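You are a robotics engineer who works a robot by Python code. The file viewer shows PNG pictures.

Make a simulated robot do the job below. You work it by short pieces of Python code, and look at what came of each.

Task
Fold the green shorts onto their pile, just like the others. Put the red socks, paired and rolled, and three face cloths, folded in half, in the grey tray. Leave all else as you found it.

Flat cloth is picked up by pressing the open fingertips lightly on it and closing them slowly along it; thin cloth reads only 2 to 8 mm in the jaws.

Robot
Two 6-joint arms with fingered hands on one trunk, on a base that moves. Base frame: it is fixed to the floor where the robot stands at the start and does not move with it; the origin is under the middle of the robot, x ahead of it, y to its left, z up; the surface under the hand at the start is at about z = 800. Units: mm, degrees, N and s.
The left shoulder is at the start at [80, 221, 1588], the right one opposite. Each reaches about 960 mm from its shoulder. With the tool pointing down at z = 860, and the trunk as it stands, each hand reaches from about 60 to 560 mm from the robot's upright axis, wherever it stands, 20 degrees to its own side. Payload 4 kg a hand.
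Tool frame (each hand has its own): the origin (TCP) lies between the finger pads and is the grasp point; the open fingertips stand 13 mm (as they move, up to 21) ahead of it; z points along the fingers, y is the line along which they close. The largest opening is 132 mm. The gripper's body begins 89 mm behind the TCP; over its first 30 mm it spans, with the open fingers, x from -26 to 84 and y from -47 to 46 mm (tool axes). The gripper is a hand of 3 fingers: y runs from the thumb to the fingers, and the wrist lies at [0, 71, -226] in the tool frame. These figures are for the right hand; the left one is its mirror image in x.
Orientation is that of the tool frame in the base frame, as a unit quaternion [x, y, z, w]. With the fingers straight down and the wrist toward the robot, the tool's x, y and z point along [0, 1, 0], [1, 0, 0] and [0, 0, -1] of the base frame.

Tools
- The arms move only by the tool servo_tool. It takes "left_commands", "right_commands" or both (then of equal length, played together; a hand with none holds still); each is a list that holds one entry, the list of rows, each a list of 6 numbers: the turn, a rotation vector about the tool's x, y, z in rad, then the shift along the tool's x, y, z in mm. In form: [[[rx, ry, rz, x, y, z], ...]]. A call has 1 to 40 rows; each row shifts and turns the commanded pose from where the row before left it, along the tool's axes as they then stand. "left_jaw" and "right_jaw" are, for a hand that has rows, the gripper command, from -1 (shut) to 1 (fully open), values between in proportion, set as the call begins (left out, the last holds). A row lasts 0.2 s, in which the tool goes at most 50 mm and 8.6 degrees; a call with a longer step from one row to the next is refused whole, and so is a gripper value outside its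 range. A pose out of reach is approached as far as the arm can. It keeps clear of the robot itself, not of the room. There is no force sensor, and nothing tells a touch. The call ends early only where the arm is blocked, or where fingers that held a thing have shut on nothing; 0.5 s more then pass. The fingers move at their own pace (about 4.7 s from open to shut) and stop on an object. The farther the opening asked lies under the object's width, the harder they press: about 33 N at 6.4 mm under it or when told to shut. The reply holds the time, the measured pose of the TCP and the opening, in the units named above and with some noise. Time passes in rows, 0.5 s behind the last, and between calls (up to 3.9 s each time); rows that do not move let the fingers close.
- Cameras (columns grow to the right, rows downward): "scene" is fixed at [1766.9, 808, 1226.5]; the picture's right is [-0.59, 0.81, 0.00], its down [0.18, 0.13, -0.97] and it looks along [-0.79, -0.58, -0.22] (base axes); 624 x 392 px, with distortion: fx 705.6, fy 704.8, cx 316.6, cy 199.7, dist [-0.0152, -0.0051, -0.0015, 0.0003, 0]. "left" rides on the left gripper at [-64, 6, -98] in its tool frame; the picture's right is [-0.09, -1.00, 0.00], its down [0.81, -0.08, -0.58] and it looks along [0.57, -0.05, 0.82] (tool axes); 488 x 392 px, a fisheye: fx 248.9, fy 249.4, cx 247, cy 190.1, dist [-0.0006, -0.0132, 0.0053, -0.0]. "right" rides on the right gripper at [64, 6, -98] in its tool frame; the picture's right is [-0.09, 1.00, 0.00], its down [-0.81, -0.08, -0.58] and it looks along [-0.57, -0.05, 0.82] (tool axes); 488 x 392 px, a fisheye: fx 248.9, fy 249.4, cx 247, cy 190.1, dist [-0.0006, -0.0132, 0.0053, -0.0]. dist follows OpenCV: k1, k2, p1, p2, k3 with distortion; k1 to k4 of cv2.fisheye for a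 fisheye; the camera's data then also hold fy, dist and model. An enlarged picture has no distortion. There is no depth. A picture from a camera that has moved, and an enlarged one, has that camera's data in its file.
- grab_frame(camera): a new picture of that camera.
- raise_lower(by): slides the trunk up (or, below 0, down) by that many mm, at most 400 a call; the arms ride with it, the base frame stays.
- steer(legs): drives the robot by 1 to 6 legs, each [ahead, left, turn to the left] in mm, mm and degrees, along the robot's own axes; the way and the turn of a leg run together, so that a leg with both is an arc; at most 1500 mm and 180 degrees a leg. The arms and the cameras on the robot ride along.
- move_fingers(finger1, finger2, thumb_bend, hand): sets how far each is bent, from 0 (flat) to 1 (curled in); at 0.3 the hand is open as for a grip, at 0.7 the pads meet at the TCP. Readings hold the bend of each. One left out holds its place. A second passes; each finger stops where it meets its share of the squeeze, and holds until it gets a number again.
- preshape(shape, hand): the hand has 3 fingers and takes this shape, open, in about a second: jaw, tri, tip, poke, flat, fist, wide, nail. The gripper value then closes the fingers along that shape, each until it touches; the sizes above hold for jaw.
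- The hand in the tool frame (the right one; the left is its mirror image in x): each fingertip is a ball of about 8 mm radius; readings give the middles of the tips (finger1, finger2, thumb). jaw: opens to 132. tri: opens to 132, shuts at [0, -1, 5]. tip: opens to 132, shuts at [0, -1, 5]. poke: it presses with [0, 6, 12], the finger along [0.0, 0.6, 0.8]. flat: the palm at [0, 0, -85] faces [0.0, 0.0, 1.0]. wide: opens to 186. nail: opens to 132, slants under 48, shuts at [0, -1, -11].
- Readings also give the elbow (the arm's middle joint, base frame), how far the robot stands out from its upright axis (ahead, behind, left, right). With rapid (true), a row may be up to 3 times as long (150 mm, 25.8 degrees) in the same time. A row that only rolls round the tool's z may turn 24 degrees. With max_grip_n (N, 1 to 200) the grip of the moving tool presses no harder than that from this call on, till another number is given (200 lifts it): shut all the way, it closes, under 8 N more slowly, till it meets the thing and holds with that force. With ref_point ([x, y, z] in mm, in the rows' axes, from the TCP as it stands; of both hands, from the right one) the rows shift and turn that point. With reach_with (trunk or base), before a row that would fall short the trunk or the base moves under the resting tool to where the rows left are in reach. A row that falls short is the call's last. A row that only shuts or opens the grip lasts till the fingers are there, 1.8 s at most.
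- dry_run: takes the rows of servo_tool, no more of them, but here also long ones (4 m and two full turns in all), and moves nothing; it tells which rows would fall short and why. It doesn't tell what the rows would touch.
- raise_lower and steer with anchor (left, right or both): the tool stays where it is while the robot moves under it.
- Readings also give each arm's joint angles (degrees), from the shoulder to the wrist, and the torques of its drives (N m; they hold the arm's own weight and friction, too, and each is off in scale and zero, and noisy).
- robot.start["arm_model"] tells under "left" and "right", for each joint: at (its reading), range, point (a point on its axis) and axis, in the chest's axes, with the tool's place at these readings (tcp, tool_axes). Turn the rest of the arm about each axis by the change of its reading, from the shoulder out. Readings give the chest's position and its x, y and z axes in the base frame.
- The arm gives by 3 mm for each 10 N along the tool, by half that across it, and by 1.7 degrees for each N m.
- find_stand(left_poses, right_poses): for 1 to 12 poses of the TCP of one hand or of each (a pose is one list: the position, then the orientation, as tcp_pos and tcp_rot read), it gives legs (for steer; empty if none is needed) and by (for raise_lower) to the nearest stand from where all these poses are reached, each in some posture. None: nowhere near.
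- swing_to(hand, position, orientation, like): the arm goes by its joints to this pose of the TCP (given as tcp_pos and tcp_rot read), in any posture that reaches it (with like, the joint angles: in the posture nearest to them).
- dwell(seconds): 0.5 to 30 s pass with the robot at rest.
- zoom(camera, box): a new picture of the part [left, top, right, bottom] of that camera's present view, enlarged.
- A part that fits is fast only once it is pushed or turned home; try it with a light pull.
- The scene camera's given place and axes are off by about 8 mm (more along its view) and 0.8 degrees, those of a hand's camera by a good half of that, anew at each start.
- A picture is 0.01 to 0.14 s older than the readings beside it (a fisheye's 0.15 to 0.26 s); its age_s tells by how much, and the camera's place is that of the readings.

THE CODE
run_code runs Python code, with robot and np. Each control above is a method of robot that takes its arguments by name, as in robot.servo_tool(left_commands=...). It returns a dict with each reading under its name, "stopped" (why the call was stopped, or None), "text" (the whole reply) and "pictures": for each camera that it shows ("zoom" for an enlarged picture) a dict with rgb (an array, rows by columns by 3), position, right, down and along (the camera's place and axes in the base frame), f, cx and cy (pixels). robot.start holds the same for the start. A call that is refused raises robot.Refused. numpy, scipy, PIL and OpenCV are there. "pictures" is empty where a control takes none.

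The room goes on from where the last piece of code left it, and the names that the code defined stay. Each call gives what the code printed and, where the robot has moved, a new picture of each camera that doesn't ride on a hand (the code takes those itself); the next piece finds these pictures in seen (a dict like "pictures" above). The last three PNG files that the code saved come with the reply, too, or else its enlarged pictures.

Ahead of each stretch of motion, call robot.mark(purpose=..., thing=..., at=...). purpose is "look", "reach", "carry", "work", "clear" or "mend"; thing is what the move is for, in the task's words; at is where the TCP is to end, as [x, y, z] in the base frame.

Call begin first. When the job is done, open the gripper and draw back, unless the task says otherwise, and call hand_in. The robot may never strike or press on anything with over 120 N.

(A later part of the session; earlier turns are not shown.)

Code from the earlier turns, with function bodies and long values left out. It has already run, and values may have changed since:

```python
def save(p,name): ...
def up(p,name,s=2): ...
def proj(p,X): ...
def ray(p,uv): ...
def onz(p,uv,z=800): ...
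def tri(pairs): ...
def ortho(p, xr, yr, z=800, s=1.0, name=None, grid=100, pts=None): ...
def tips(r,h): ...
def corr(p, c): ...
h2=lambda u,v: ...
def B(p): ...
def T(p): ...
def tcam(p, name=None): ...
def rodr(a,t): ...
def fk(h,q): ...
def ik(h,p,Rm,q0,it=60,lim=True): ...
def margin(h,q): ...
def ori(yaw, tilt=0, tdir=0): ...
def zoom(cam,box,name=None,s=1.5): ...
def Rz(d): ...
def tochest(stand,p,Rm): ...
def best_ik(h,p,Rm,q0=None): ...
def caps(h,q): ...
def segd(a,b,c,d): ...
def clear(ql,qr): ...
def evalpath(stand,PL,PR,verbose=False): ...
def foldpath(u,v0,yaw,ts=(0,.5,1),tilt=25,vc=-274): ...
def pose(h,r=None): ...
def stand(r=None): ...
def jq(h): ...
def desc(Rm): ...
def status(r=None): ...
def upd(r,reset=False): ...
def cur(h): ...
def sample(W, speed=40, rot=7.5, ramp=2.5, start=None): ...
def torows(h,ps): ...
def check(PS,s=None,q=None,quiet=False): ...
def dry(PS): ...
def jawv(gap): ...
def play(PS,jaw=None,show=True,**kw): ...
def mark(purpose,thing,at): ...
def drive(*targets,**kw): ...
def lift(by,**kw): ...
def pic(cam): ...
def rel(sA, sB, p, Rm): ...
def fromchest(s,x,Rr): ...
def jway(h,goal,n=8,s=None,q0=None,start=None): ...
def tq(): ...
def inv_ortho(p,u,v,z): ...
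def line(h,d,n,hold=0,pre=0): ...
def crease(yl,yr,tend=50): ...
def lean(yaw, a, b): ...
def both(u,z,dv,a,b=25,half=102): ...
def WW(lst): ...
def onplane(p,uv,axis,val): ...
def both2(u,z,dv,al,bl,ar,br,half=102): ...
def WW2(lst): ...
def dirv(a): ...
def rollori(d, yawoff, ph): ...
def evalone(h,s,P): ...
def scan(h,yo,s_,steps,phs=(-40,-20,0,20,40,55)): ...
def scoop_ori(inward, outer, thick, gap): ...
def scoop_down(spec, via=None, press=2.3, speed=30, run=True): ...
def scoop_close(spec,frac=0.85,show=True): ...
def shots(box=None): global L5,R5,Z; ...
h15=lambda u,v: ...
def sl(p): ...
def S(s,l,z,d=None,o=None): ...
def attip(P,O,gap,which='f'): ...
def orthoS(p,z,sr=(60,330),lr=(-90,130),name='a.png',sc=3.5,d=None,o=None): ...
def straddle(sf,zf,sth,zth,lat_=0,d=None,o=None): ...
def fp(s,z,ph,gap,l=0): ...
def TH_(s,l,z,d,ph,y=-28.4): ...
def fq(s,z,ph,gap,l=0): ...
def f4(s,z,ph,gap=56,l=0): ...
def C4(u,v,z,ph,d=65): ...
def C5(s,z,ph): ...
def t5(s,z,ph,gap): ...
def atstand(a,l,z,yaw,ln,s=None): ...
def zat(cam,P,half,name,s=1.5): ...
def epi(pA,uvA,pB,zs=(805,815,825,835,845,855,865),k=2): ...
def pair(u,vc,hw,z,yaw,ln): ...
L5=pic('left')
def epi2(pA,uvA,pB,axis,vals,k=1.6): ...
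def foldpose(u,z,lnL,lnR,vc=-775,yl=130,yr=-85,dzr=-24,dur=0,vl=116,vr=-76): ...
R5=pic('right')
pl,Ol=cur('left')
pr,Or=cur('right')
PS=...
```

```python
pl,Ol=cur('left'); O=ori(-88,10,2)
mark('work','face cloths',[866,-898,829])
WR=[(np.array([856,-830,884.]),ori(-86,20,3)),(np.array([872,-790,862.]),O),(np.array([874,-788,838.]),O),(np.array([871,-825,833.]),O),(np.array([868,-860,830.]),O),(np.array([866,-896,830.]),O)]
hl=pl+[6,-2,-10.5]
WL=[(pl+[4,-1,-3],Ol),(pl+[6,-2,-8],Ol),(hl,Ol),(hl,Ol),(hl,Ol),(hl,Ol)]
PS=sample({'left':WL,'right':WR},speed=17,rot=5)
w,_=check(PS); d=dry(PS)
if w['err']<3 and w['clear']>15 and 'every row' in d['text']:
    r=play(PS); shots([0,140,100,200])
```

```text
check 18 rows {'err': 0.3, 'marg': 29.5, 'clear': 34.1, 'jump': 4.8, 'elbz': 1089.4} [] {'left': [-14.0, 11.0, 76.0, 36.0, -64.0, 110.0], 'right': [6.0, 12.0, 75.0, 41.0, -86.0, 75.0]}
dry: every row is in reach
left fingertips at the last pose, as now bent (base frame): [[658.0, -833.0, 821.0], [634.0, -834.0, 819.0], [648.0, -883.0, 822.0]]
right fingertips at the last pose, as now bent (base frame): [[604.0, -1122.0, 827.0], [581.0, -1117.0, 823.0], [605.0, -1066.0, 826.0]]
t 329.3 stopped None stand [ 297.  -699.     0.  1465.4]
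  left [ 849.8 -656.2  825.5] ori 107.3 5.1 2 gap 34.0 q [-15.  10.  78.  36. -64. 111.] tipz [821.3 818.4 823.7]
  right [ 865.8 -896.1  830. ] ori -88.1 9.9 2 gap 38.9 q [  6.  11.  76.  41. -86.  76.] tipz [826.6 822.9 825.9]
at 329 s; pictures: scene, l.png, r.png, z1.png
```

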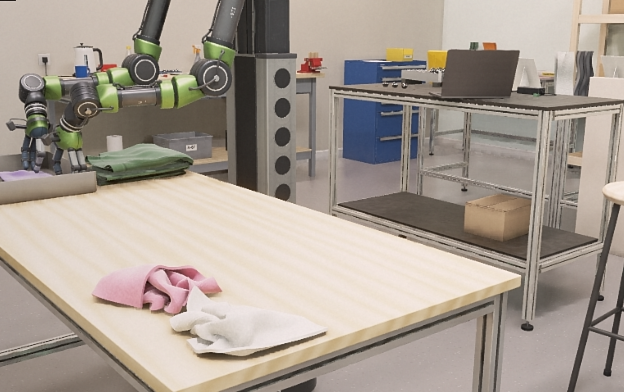

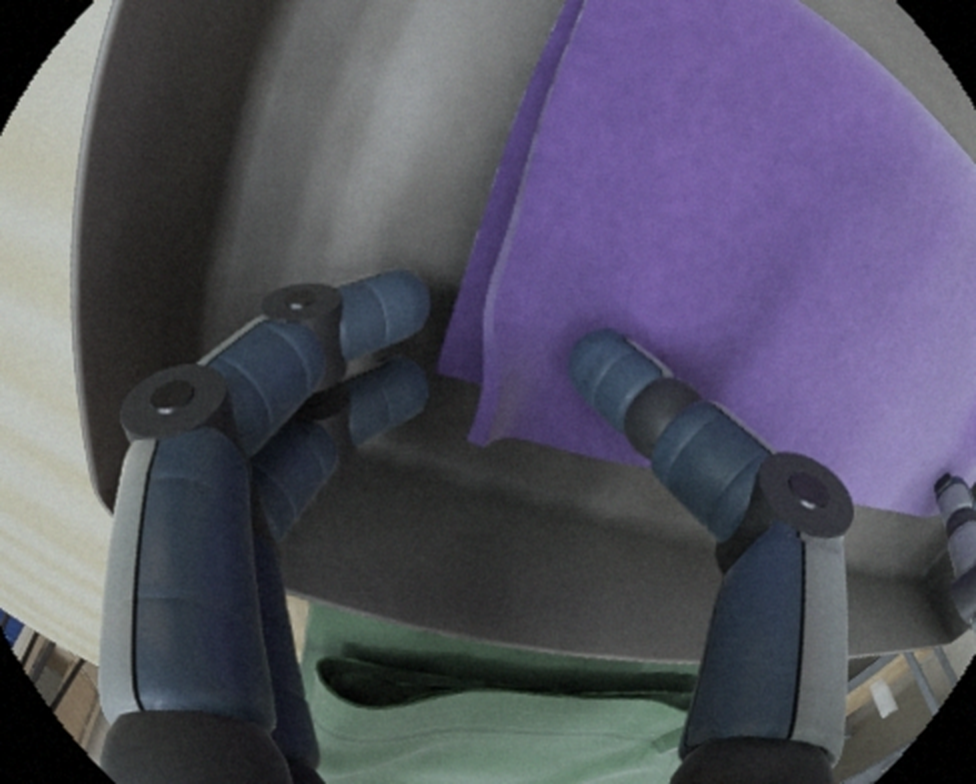

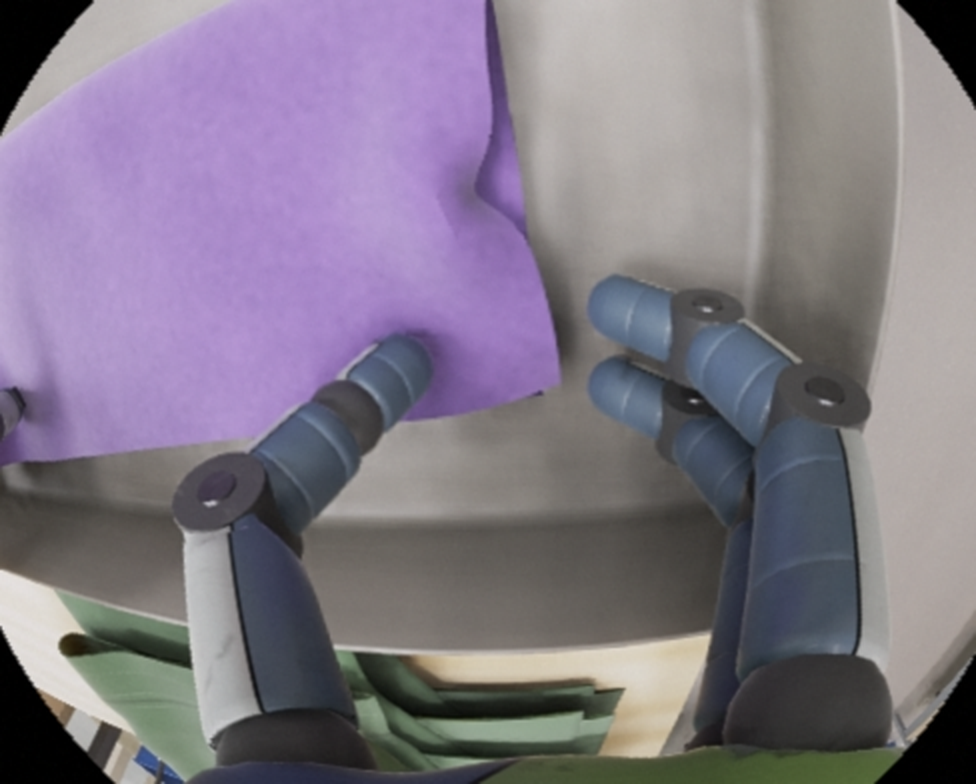

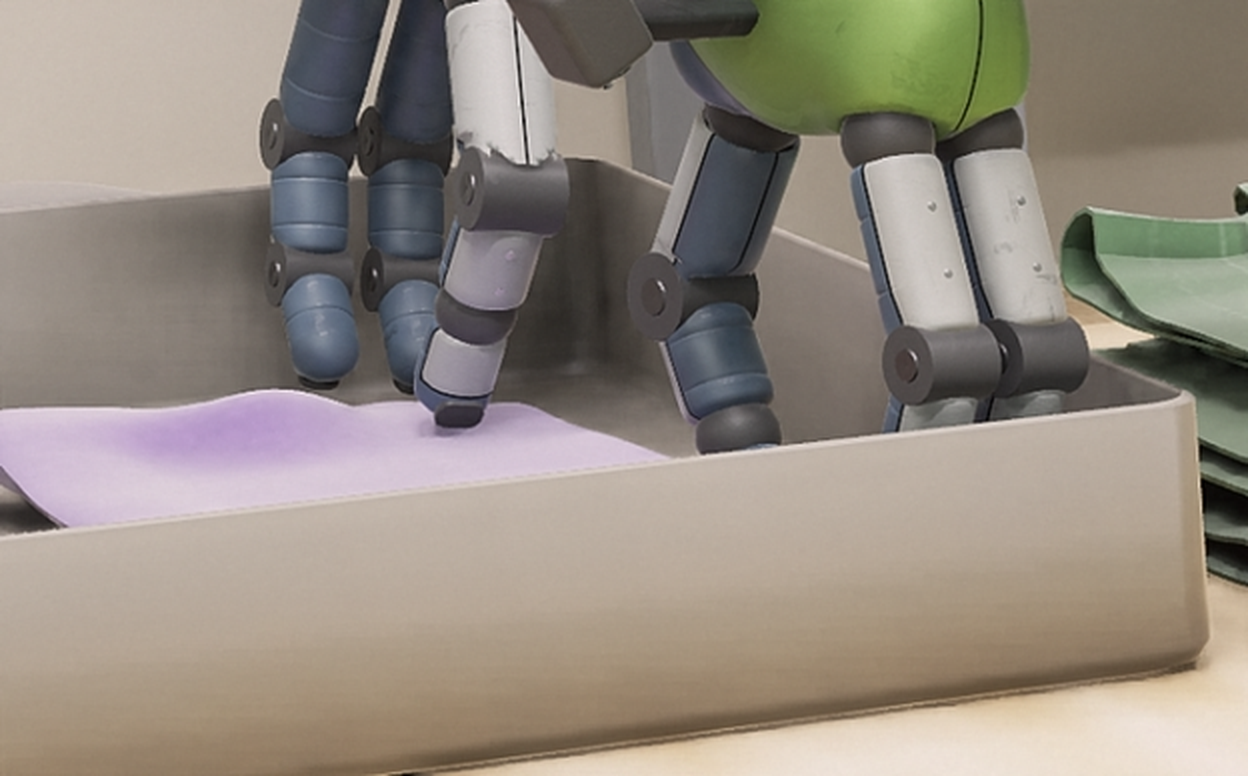

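```python
gl=atstand(615,120,1020,95,30); gr=atstand(615,-140,1020,-90,30)
mark('clear','face cloths',gr[0])
pl,Ol=cur('left'); pr,Or=cur('right')
PS=sample({'left':[(pl+[2,0,45],Ol),(pl+[25,25,110],ori(102,15,0)),gl],'right':[(pr+[0,0,45],Or),(pr+[18,20,110],ori(-89,18,0)),gr]},speed=36)
w,_=check(PS); d=dry(PS)
if w['err']<3 and w['clear']>15 and 'every row' in d['text']:
    r=play(PS,jaw={'left':44,'right':52}); shots(); ortho(R5,(780,1120),(-990,-560),815,2.2,'o.png',grid=50)
```

```text
check 9 rows {'err': 0.1, 'marg': 23.2, 'clear': 140.8, 'jump': 6.6, 'elbz': 1099.8} [] {'left': [-4.0, 8.0, 107.0, 38.0, -81.0, 94.0], 'right': [-1.0, 9.0, 106.0, 40.0, -86.0, 88.0]}
dry: every row is in reach
left fingertips at the last pose, as now bent (base frame): [[744.0, -778.0, 1021.0], [724.0, -775.0, 1009.0], [724.0, -825.0, 1018.0]]
right fingertips at the last pose, as now bent (base frame): [[663.0, -1079.0, 1022.0], [643.0, -1074.0, 1010.0], [667.0, -1023.0, 1016.0]]
t 331.6 stopped None stand [ 297.  -699.     0.  1465.4]
  left [ 912.1 -579.  1019.7] ori 95.2 30.0 0 gap 43.7 q [ -4.   8. 108.  38. -81.  94.] tipz [1019.8 1007.7 1017.2]
  right [ 911.9 -838.6 1019.8] ori -90.1 29.7 0 gap 52.2 q [ -2.   9. 107.  39. -86.  89.] tipz [1021.5 1009.3 1016.1]
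at 332 s; pictures: scene, l.png, r.png, o.png
```

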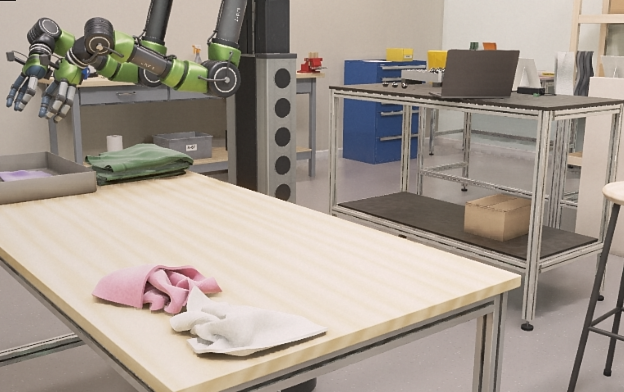

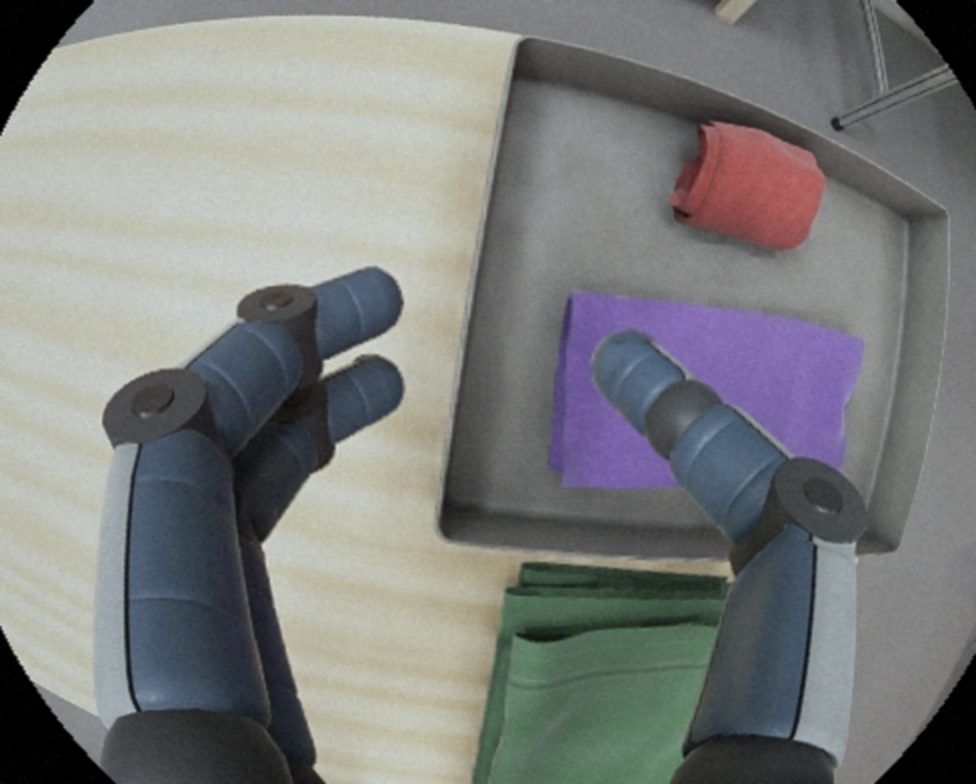

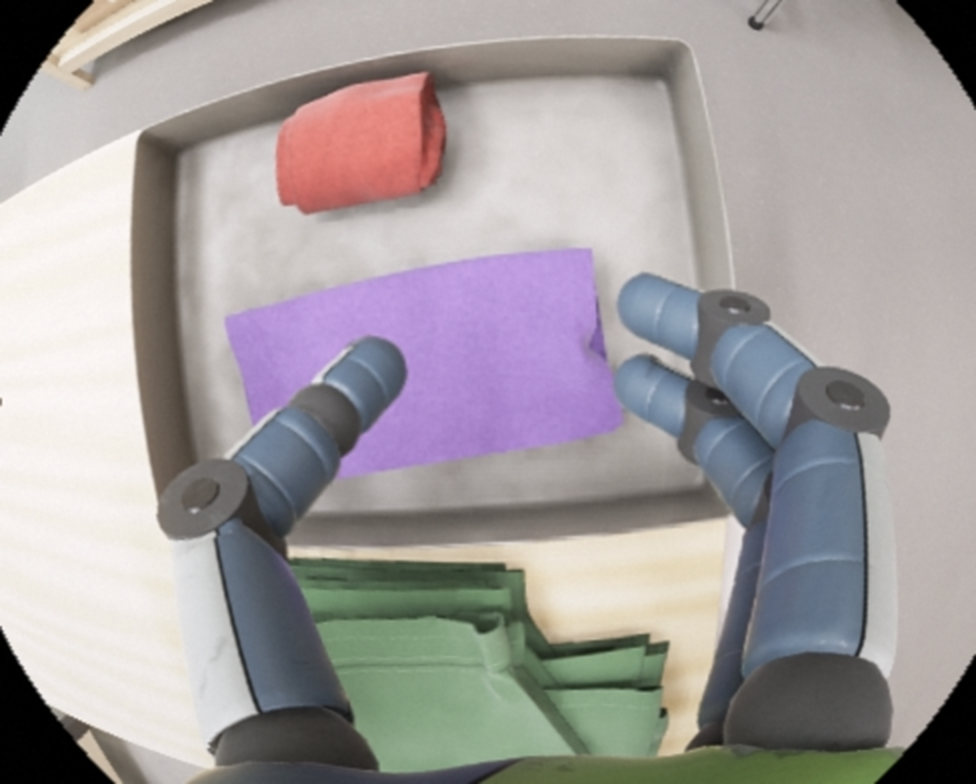

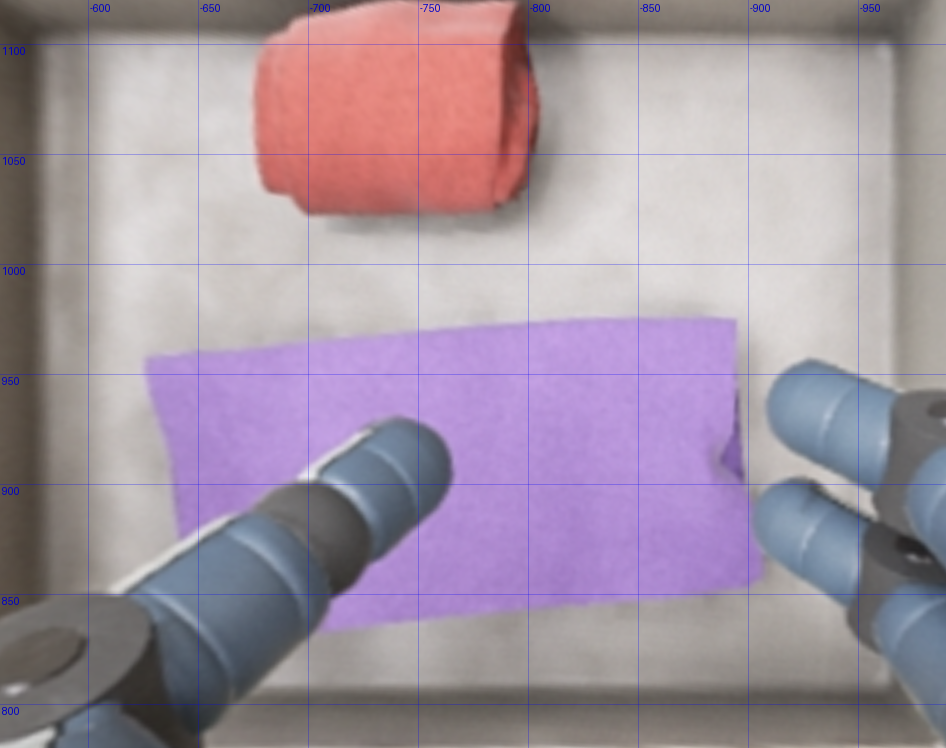

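```python
mark('reach','face cloths',[920,235,1020])
r=drive((305,115,0))
L5=pic('left');R5=pic('right')
ZL=zat('left',[990,260,825],85,'z1.png',2); ZR=zat('right',[990,260,825],60,'z2.png',2); ZS=zat('scene',[990,270,825],36,'z3.png',2)
```

```text
t 336.3 stopped None stand [ 309.8  131.1   -0.4 1465.4]
  left [ 922.3  246.8 1020.3] ori 95.1 30.0 0 gap 43.7 q [ -4.   8. 108.  38. -81.  94.] tipz [1020.4 1008.3 1017.8]
  right [ 921.8  -12.9 1019.5] ori -90.1 29.8 0 gap 52.2 q [ -2.   9. 107.  39. -86.  89.] tipz [1021.2 1009.  1015.8]
at 336 s; pictures: scene, z1.png, z2.png, z3.png
```

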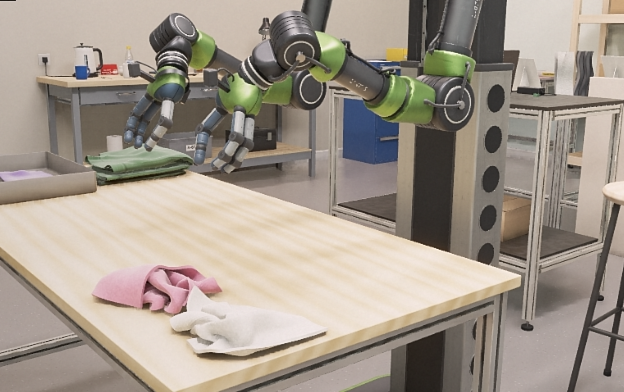

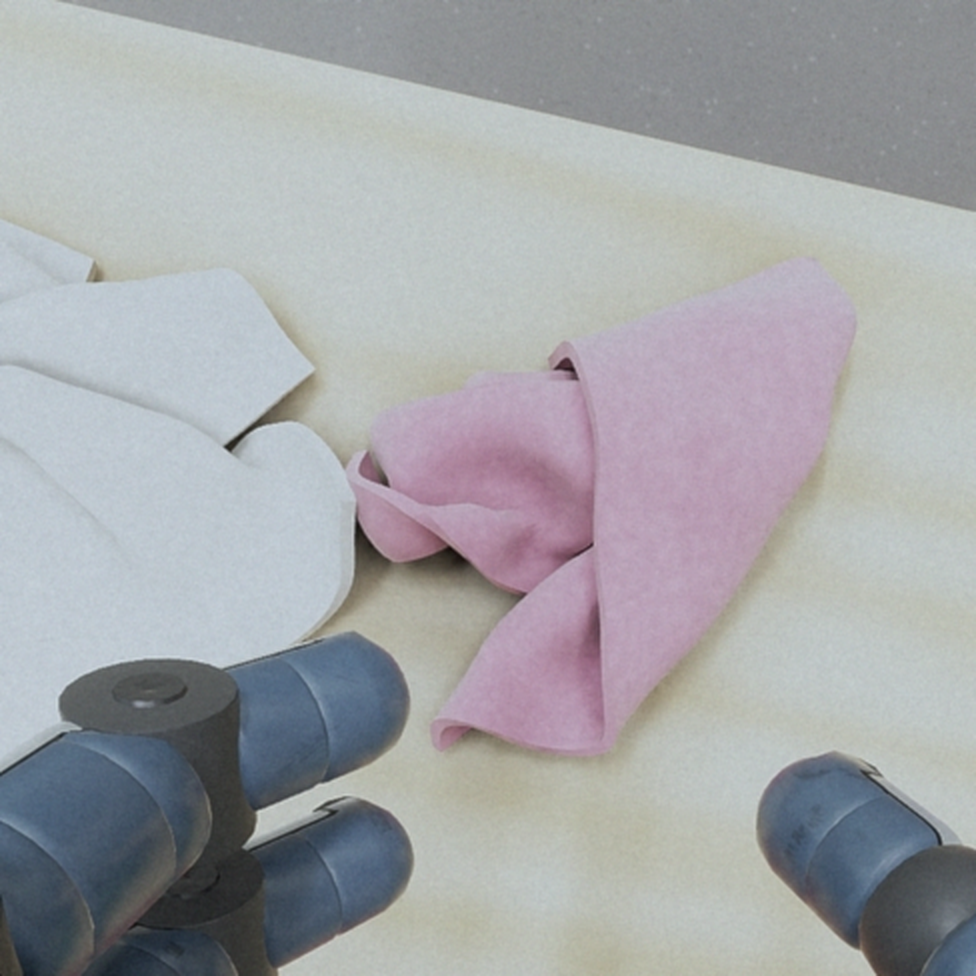

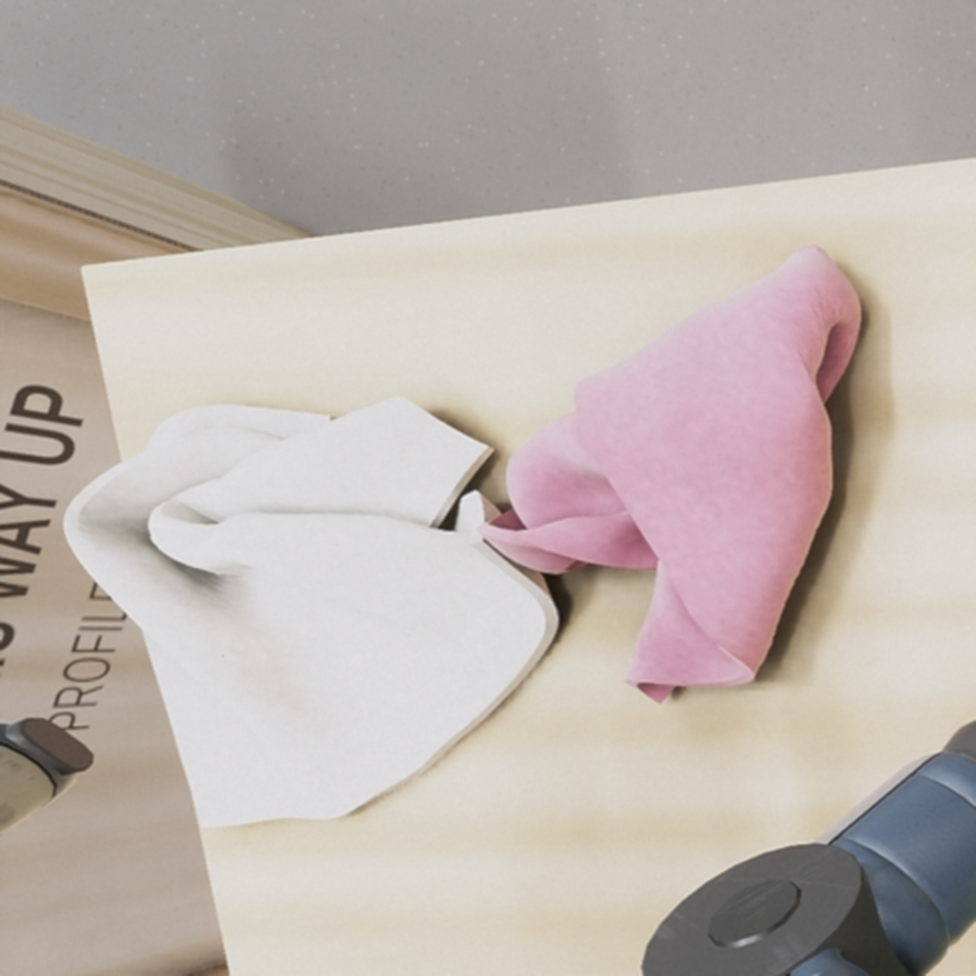

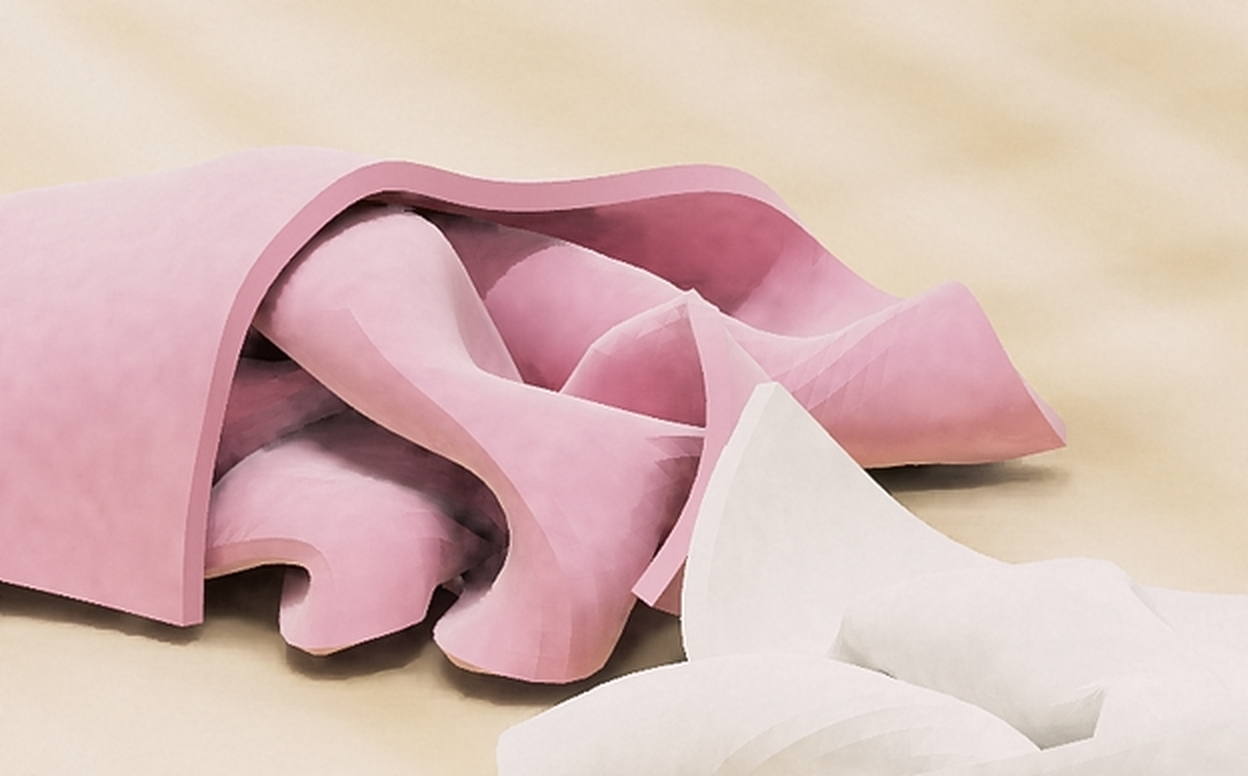

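```python
print('corner',tri([(ZS,h2(1066,440)),(ZL,h2(442,748)),(ZR,h2(661,701))]))
print('arch top',tri([(ZS,h2(962,283)),(ZR,h2(630,681))]))
print('right turn',tri([(ZL,h2(606,750)),(ZR,h2(750,677))]))
print('W3',tri([(ZS,h2(768,384)),(ZL,h2(349,503)),(ZR,h2(478,540))]))
ortho(ZL,(900,1020),(190,330),830,6,'o.png',grid=10)
ZS2=zat('scene',[945,255,825],16,'z3.png',1.6)
ZR2=zat('right',[945,255,825],22,'z2.png',1.6)
```

```text
corner (array([926.9, 281.2, 808.2]), [4.5, 4.6, 3.5])
arch top (array([937.9, 275.7, 832.5]), [1.3, 1.3])
right turn (array([936.1, 221.8, 832.7]), [0.1, 0.1])
W3 (array([997. , 316.7, 843. ]), [4.4, 3.5, 4.1])
at 336 s; pictures: o.png, z3.png, z2.png
```

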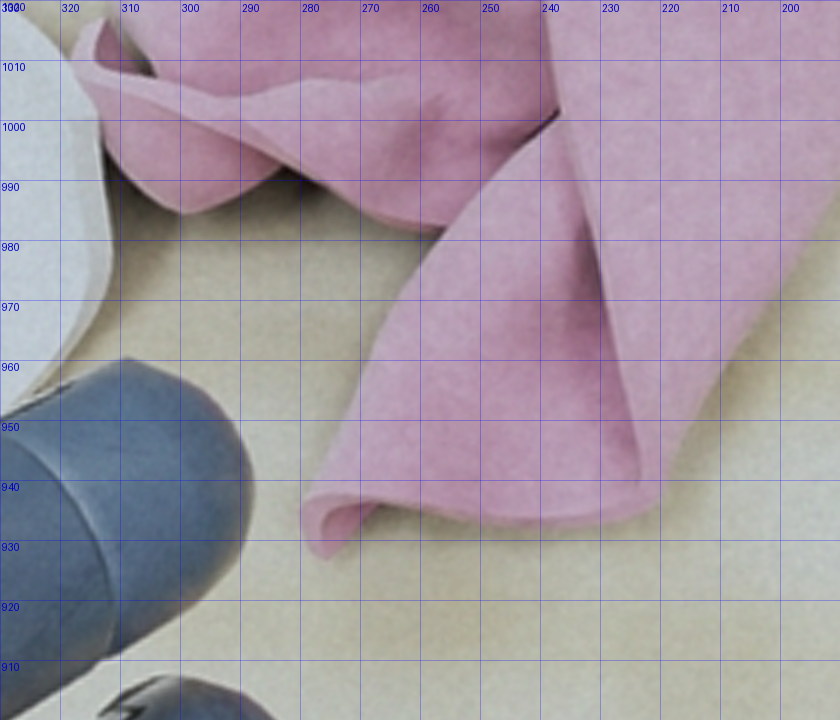

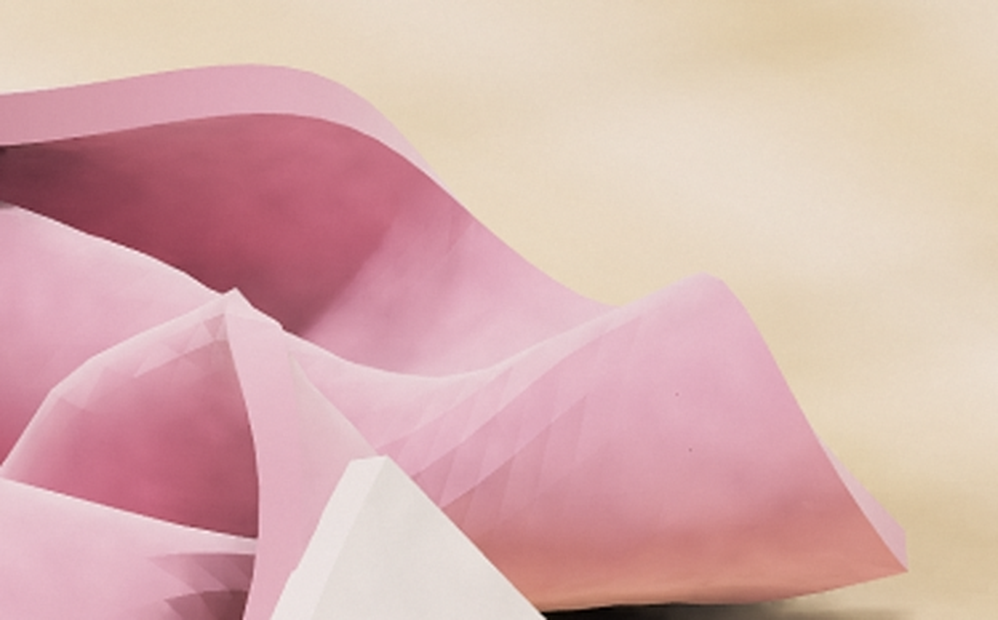

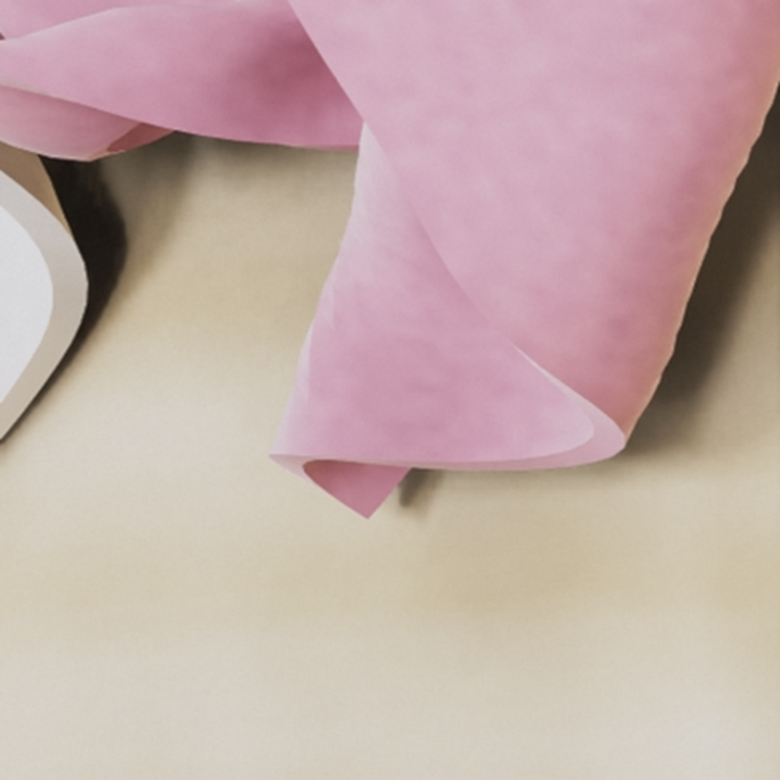

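```python
s=stand()
for st in [s,(s[0],s[1]-80,s[2],s[3]),(s[0],s[1]-60,12,s[3]),(s[0],s[1]-100,20,s[3])]:
    row=[]
    for yaw in (150,160,170,180,190):
        O,z_=scoop_ori(yaw-180,'fingers',6,44)
        q,e=ik('left',*tochest(st,[935,255,z_],O),np.array([0,20,60,10,-50,150.]))
        row.append((yaw,round(e),round(margin('left',q).min()),round(q[5])))
    print(np.round(st),row)
```

```text
[ 310.  131.   -0. 1465.] [(150, 0, 27, 145), (160, 0, 10, 162), (170, 45, 0, 172), (180, 146, 0, 172), (190, 236, 0, 172)]
[ 310.   51.   -0. 1465.] [(150, 0, 39, 133), (160, 0, 24, 148), (170, 0, 7, 165), (180, 62, 0, 172), (190, 161, 0, 172)]
[ 310.   71.   12. 1465.] [(150, 0, 37, 135), (160, 0, 21, 151), (170, 0, 2, 170), (180, 96, 0, 172), (190, 199, 0, 172)]
[ 310.   31.   20. 1465.] [(150, 0, 38, 125), (160, 0, 30, 142), (170, 0, 11, 161), (180, 57, 0, 172), (190, 174, 0, 172)]
at 336 s; pictures: none, as the robot has not moved
```

```python
OL,zL=scoop_ori(-21,'fingers',5.5,44); th=np.array([965,245,0.]); pL=th-dirv(-21)*30+[0,0,zL]
mark('reach','face cloths',pL)
PS=sample({'left':[(pL+[-10,0,110],ori(135,14,0)),(pL+[-8,2,42],OL)]},speed=34)
w,_=check(PS); d=dry(PS)
if w['err']<3 and w['clear']>15 and 'every row' in d['text']:
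    r=play(PS); L5=pic('left'); up(L5,'l.png')
    ortho(L5,(890,1010),(190,330),820,6,'o.png',grid=10,pts=[pL+OL@x for x in ([12,30,5],[-12,30,5],[0,-30.5,4])])
    ZS=zat('scene',[950,260,835],30,'z3.png',1.6)
```

```text
check 12 rows {'err': 0.1, 'marg': 9.5, 'clear': 157.3, 'jump': 8.1, 'elbz': 1099.1} [] {'left': [-8.0, 13.0, 79.0, 12.0, -49.0, 163.0]}
dry: every row is in reach
left fingertips at the last pose, as now bent (base frame): [[947.0, 31.0, 851.0], [933.0, 11.0, 851.0], [989.0, -15.0, 856.0]]
t 339.2 stopped None stand [ 309.7  131.2   -0.4 1465.4]
  left [929.2 257.6 858.4] ori 159.0 3.9 -22 gap 43.7 q [ -8.  13.  79.  12. -49. 162.] tipz [851.2 851.  856.2]
  right [ 921.5  -11.8 1019.8] ori -90.1 29.8 0 gap 52.2 q [ -2.   9. 107.  39. -86.  89.] tipz [1021.5 1009.4 1016.1]
at 339 s; pictures: scene, l.png, o.png, z3.png
```

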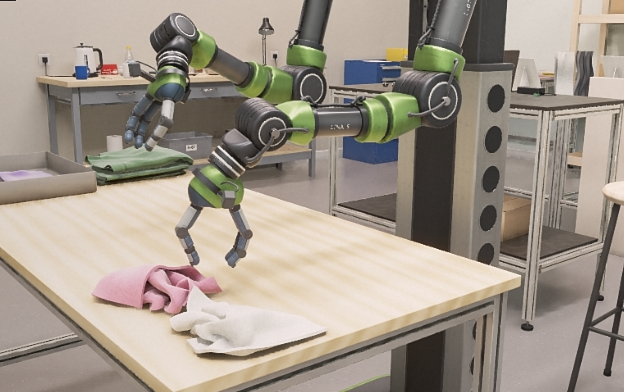

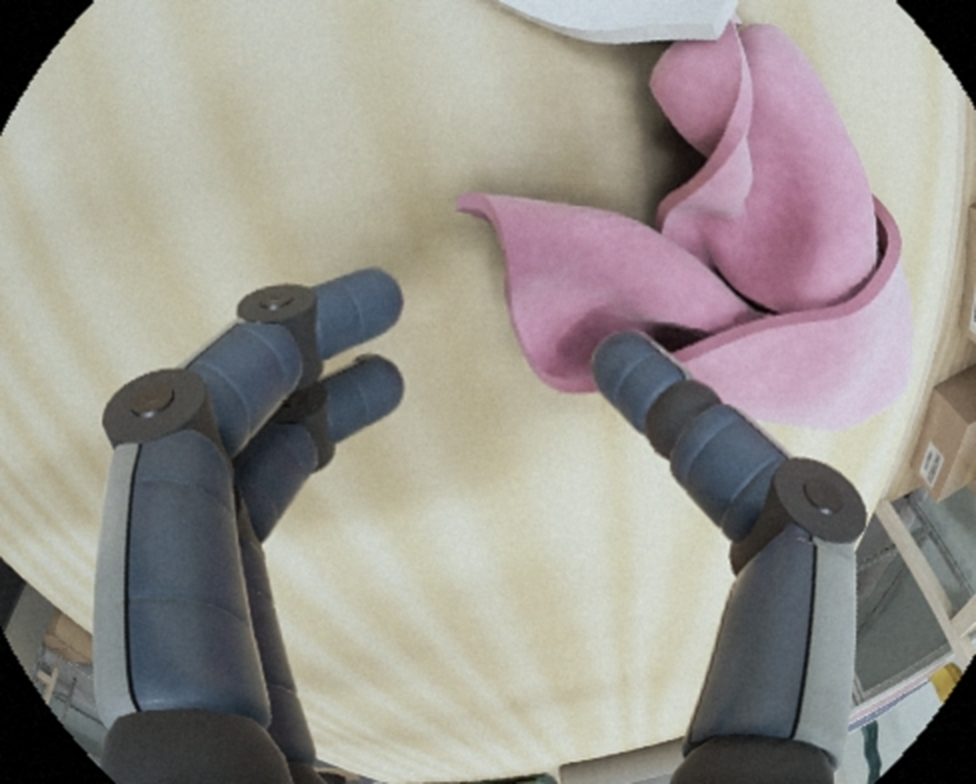

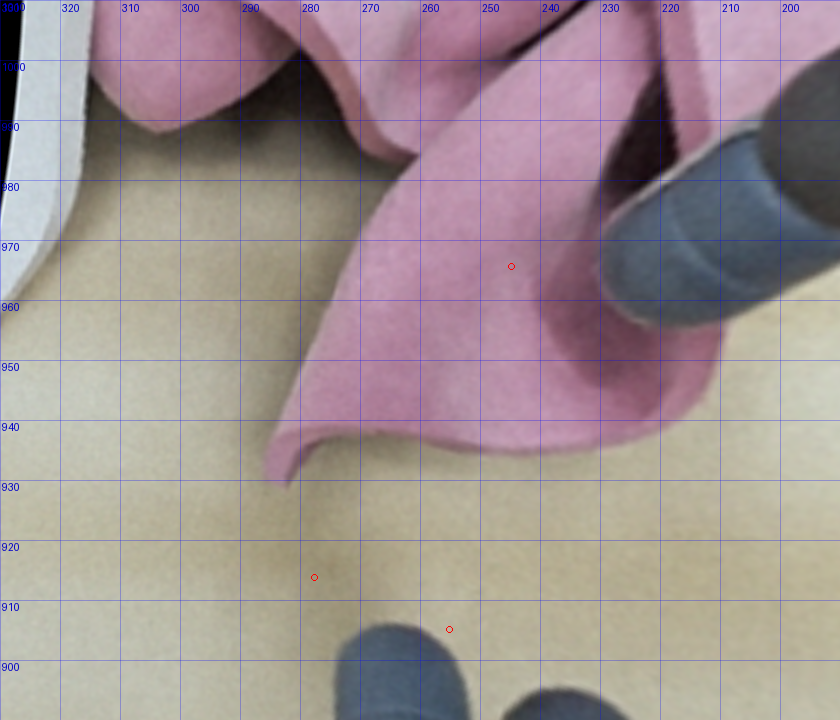

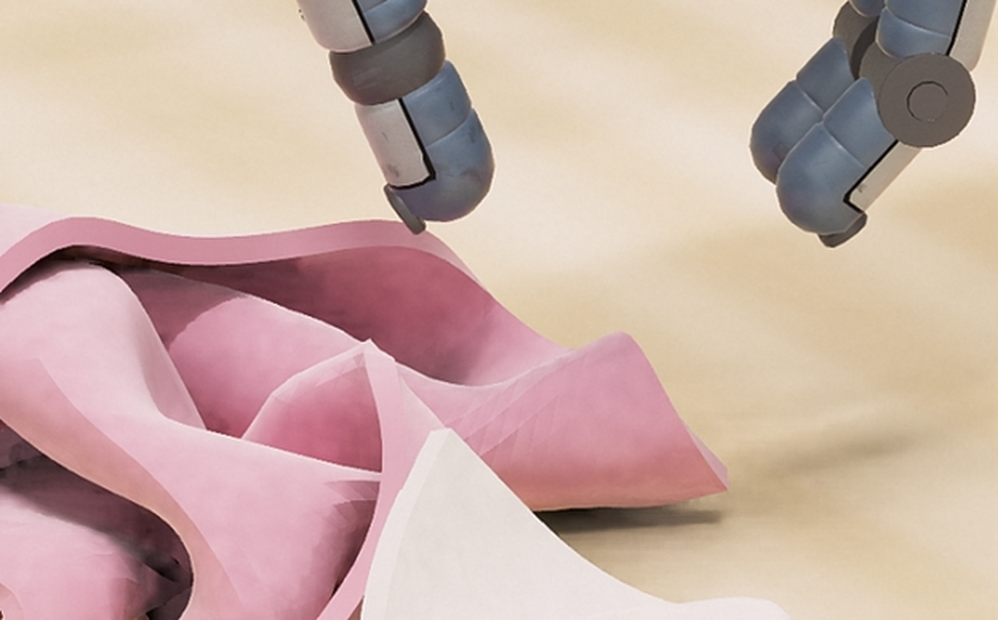

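```python
OL,zL=scoop_ori(-21,'fingers',7,44); th=np.array([966,247,0.]); pL=th-dirv(-21)*30+[0,0,zL]
PS=sample({'left':[(pL+[-2,0,15],OL),(pL+[0,0,-1.2],OL)]},speed=14)
w,_=check(PS); r=play(PS); L5=pic('left'); up(L5,'l.png'); ZS=zat('scene',[950,260,835],30,'z3.png',1.6)
ZR2=zat('right',[945,255,825],26,'z2.png',1.6)
```

```text
check 6 rows {'err': 0.1, 'marg': 9.7, 'clear': 190.9, 'jump': 2.6, 'elbz': 1108.5} [] {'left': [-7.0, 14.0, 69.0, 15.0, -40.0, 159.0]}
t 340.8 stopped None stand [ 309.7  131.2   -0.4 1465.5]
  left [938.1 258.3 817.5] ori 158.9 5.3 -24 gap 43.7 q [ -7.  15.  69.  16. -40. 158.] tipz [809.6 809.5 816. ]
  right [ 921.2  -11.8 1020. ] ori -90.1 29.8 0 gap 52.2 q [ -2.   9. 107.  39. -86.  89.] tipz [1021.7 1009.6 1016.3]
at 341 s; pictures: scene, l.png, z3.png, z2.png
```

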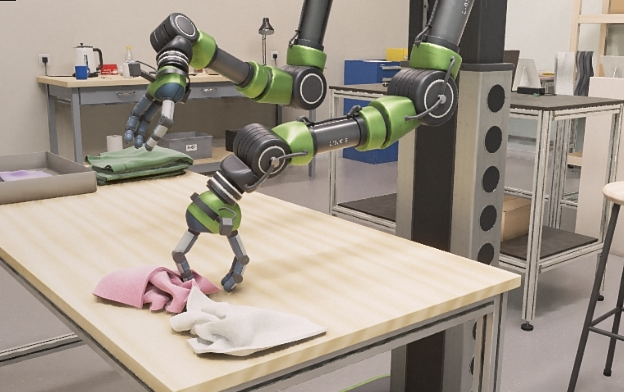

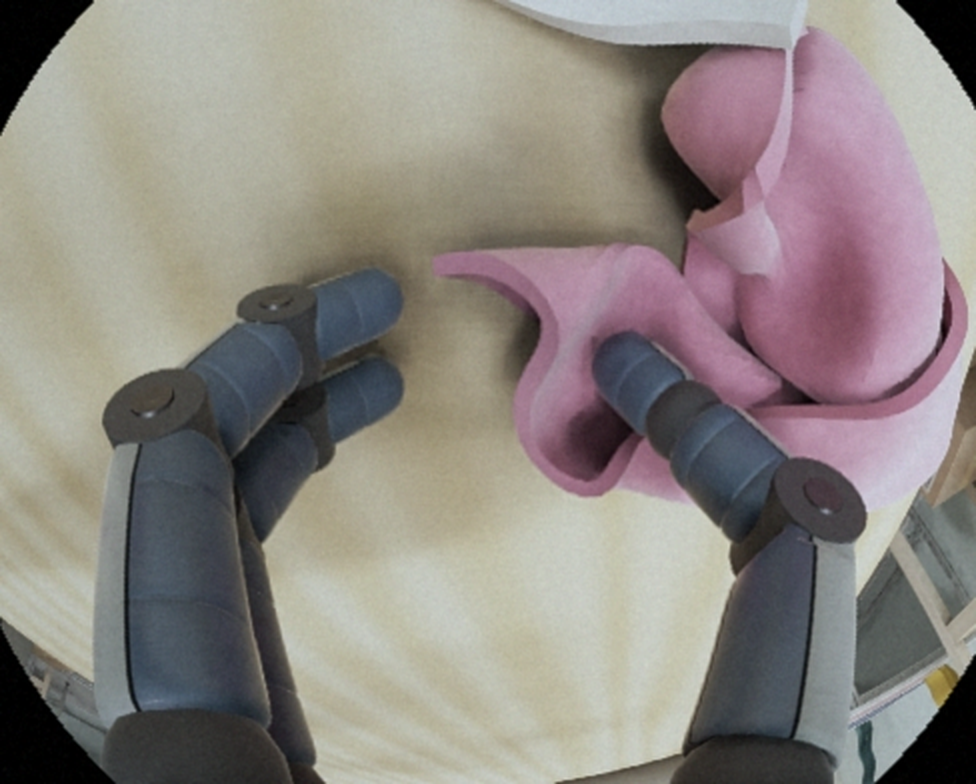

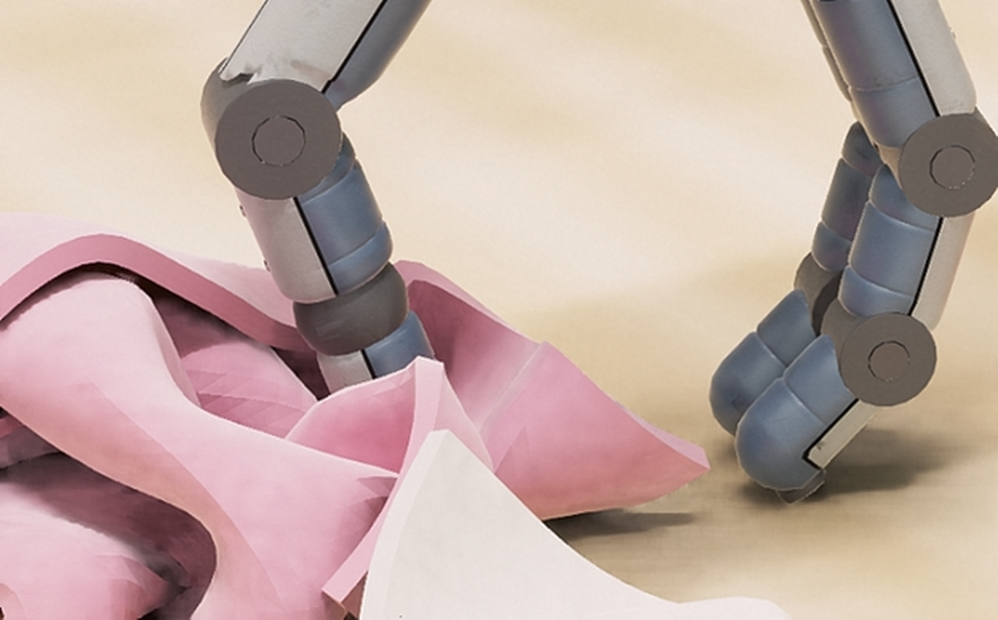

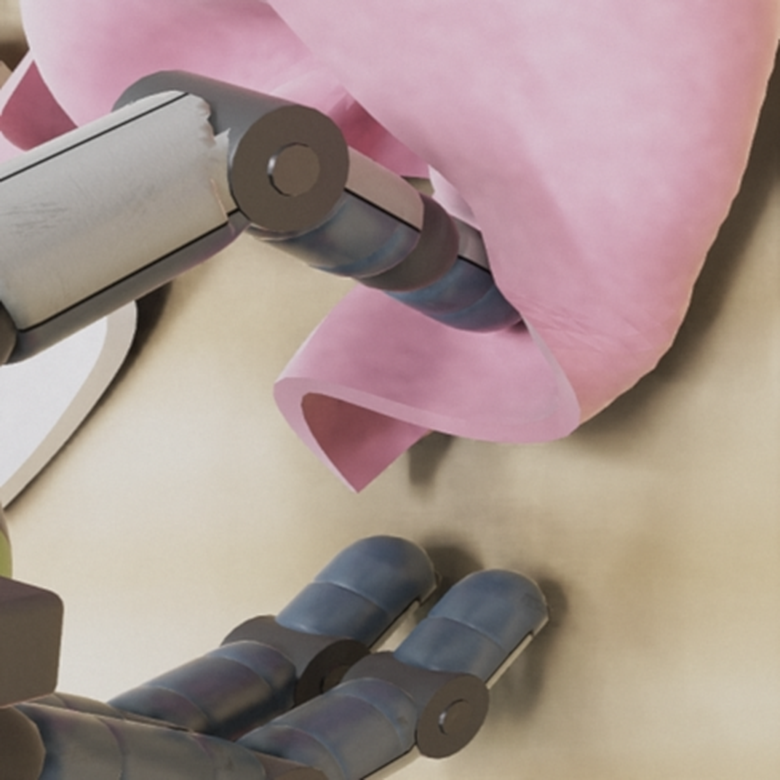

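```python
PS={'left':line('left',dirv(-21)*22*0.9+[0,0,0.3],8,4)}
r=play(PS,jaw={'left':0},max_grip_n=14)
L5=pic('left'); up(L5,'l.png'); ZS=zat('scene',[950,260,835],30,'z3.png',1.6); print(r['left_bend'],r['left_fingertips'])
```

```text
t 343.7 stopped None stand [ 309.6  131.2   -0.4 1465.4]
  left [957.6 251.  818.9] ori 158.9 5.5 -23 gap 0.0 q [ -8.  18.  64.  16. -39. 158.] tipz [812.5 813.4 815.5]
  right [ 921.3  -12.  1019.9] ori -90.1 29.8 0 gap 52.2 q [ -2.   9. 107.  39. -86.  89.] tipz [1021.6 1009.5 1016.2]
[0.7, 0.7, 0.7] [[-11.9, 6.1, 5.8], [11.5, 6.4, 5.0], [-0.2, -10.2, 4.4]]
at 344 s; pictures: scene, l.png, z3.png
```

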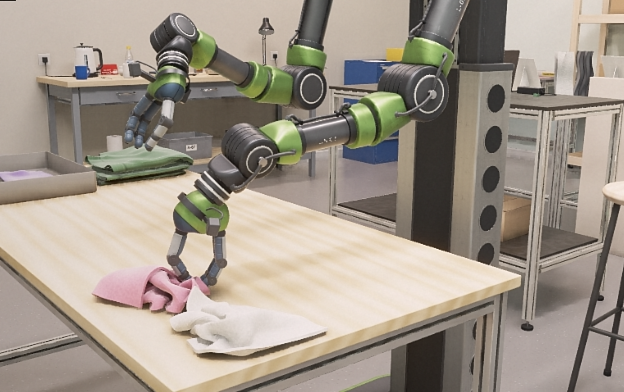

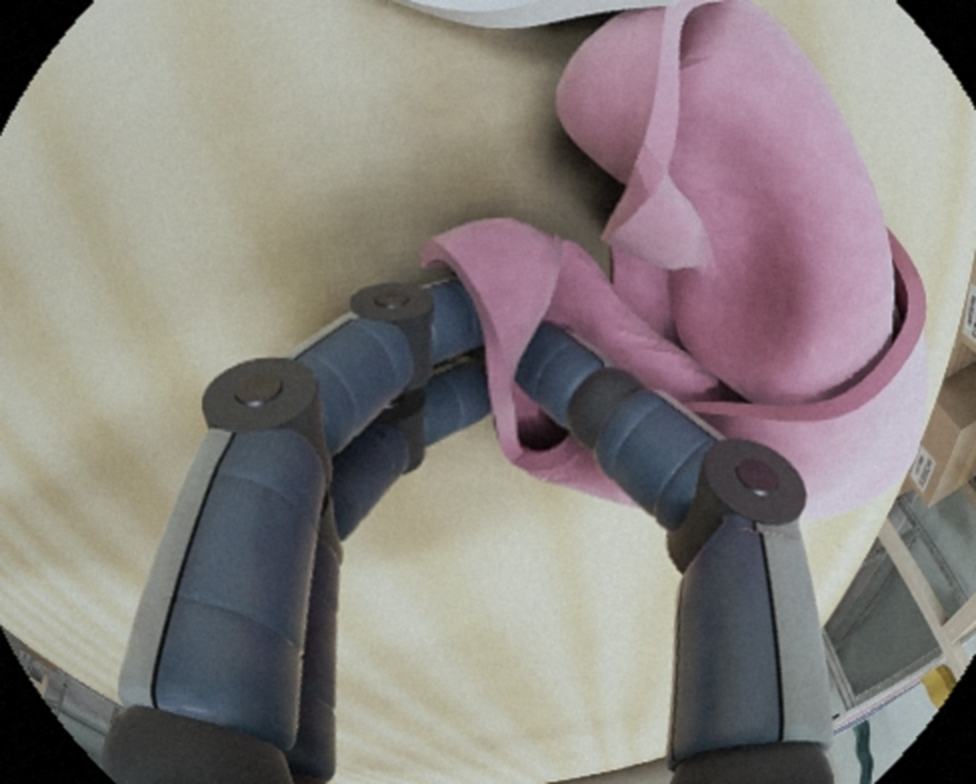

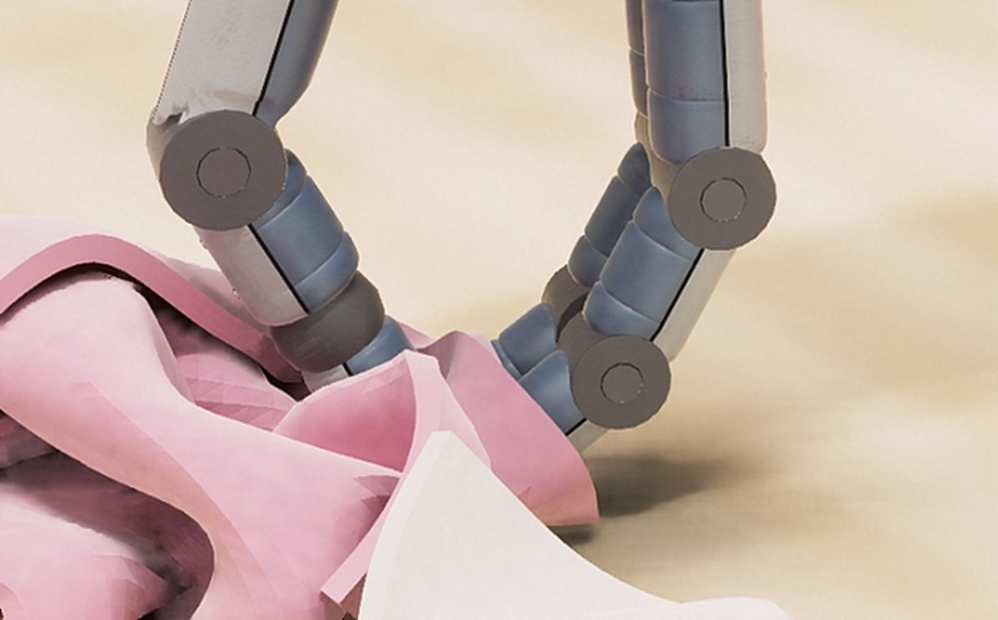

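```python
mark('carry','face cloths',[890,200,1130])
p,O=cur('left')
PS=sample({'left':[(p+[-8,-4,35],O),(np.array([915,215,930.]),ori(152,12,0)),(np.array([895,200,1040.]),ori(147,24,0)),(np.array([890,200,1130.]),ori(145,31,0))]},speed=27)
w,_=check(PS); d=dry(PS)
if w['err']<3 and w['clear']>15 and 'every row' in d['text']:
    r=play(PS); print(r['left_bend'])
```

```text
check 15 rows {'err': 0.1, 'marg': 9.5, 'clear': 111.6, 'jump': 6.9, 'elbz': 1093.1} [] {'left': [-18.0, 5.0, 126.0, 5.0, -64.0, 157.0]}
dry: every row is in reach
left fingertips at the last pose, as now bent (base frame): [[920.0, -30.0, 1126.0], [902.0, -45.0, 1119.0], [919.0, -50.0, 1131.0]]
t 347.4 stopped None stand [ 309.7  131.2   -0.4 1465.4]
  left [ 890.2  200.4 1130. ] ori 145.2 30.6 0 gap 0.0 q [-18.   5. 127.   6. -65. 157.] tipz [1125.9 1119.7 1130.5]
  right [ 921.6  -11.8 1019.7] ori -90.1 29.8 0 gap 52.2 q [ -2.   9. 107.  39. -86.  89.] tipz [1021.4 1009.3 1016. ]
[0.71, 0.71, 0.7]
at 347 s; pictures: scene
```

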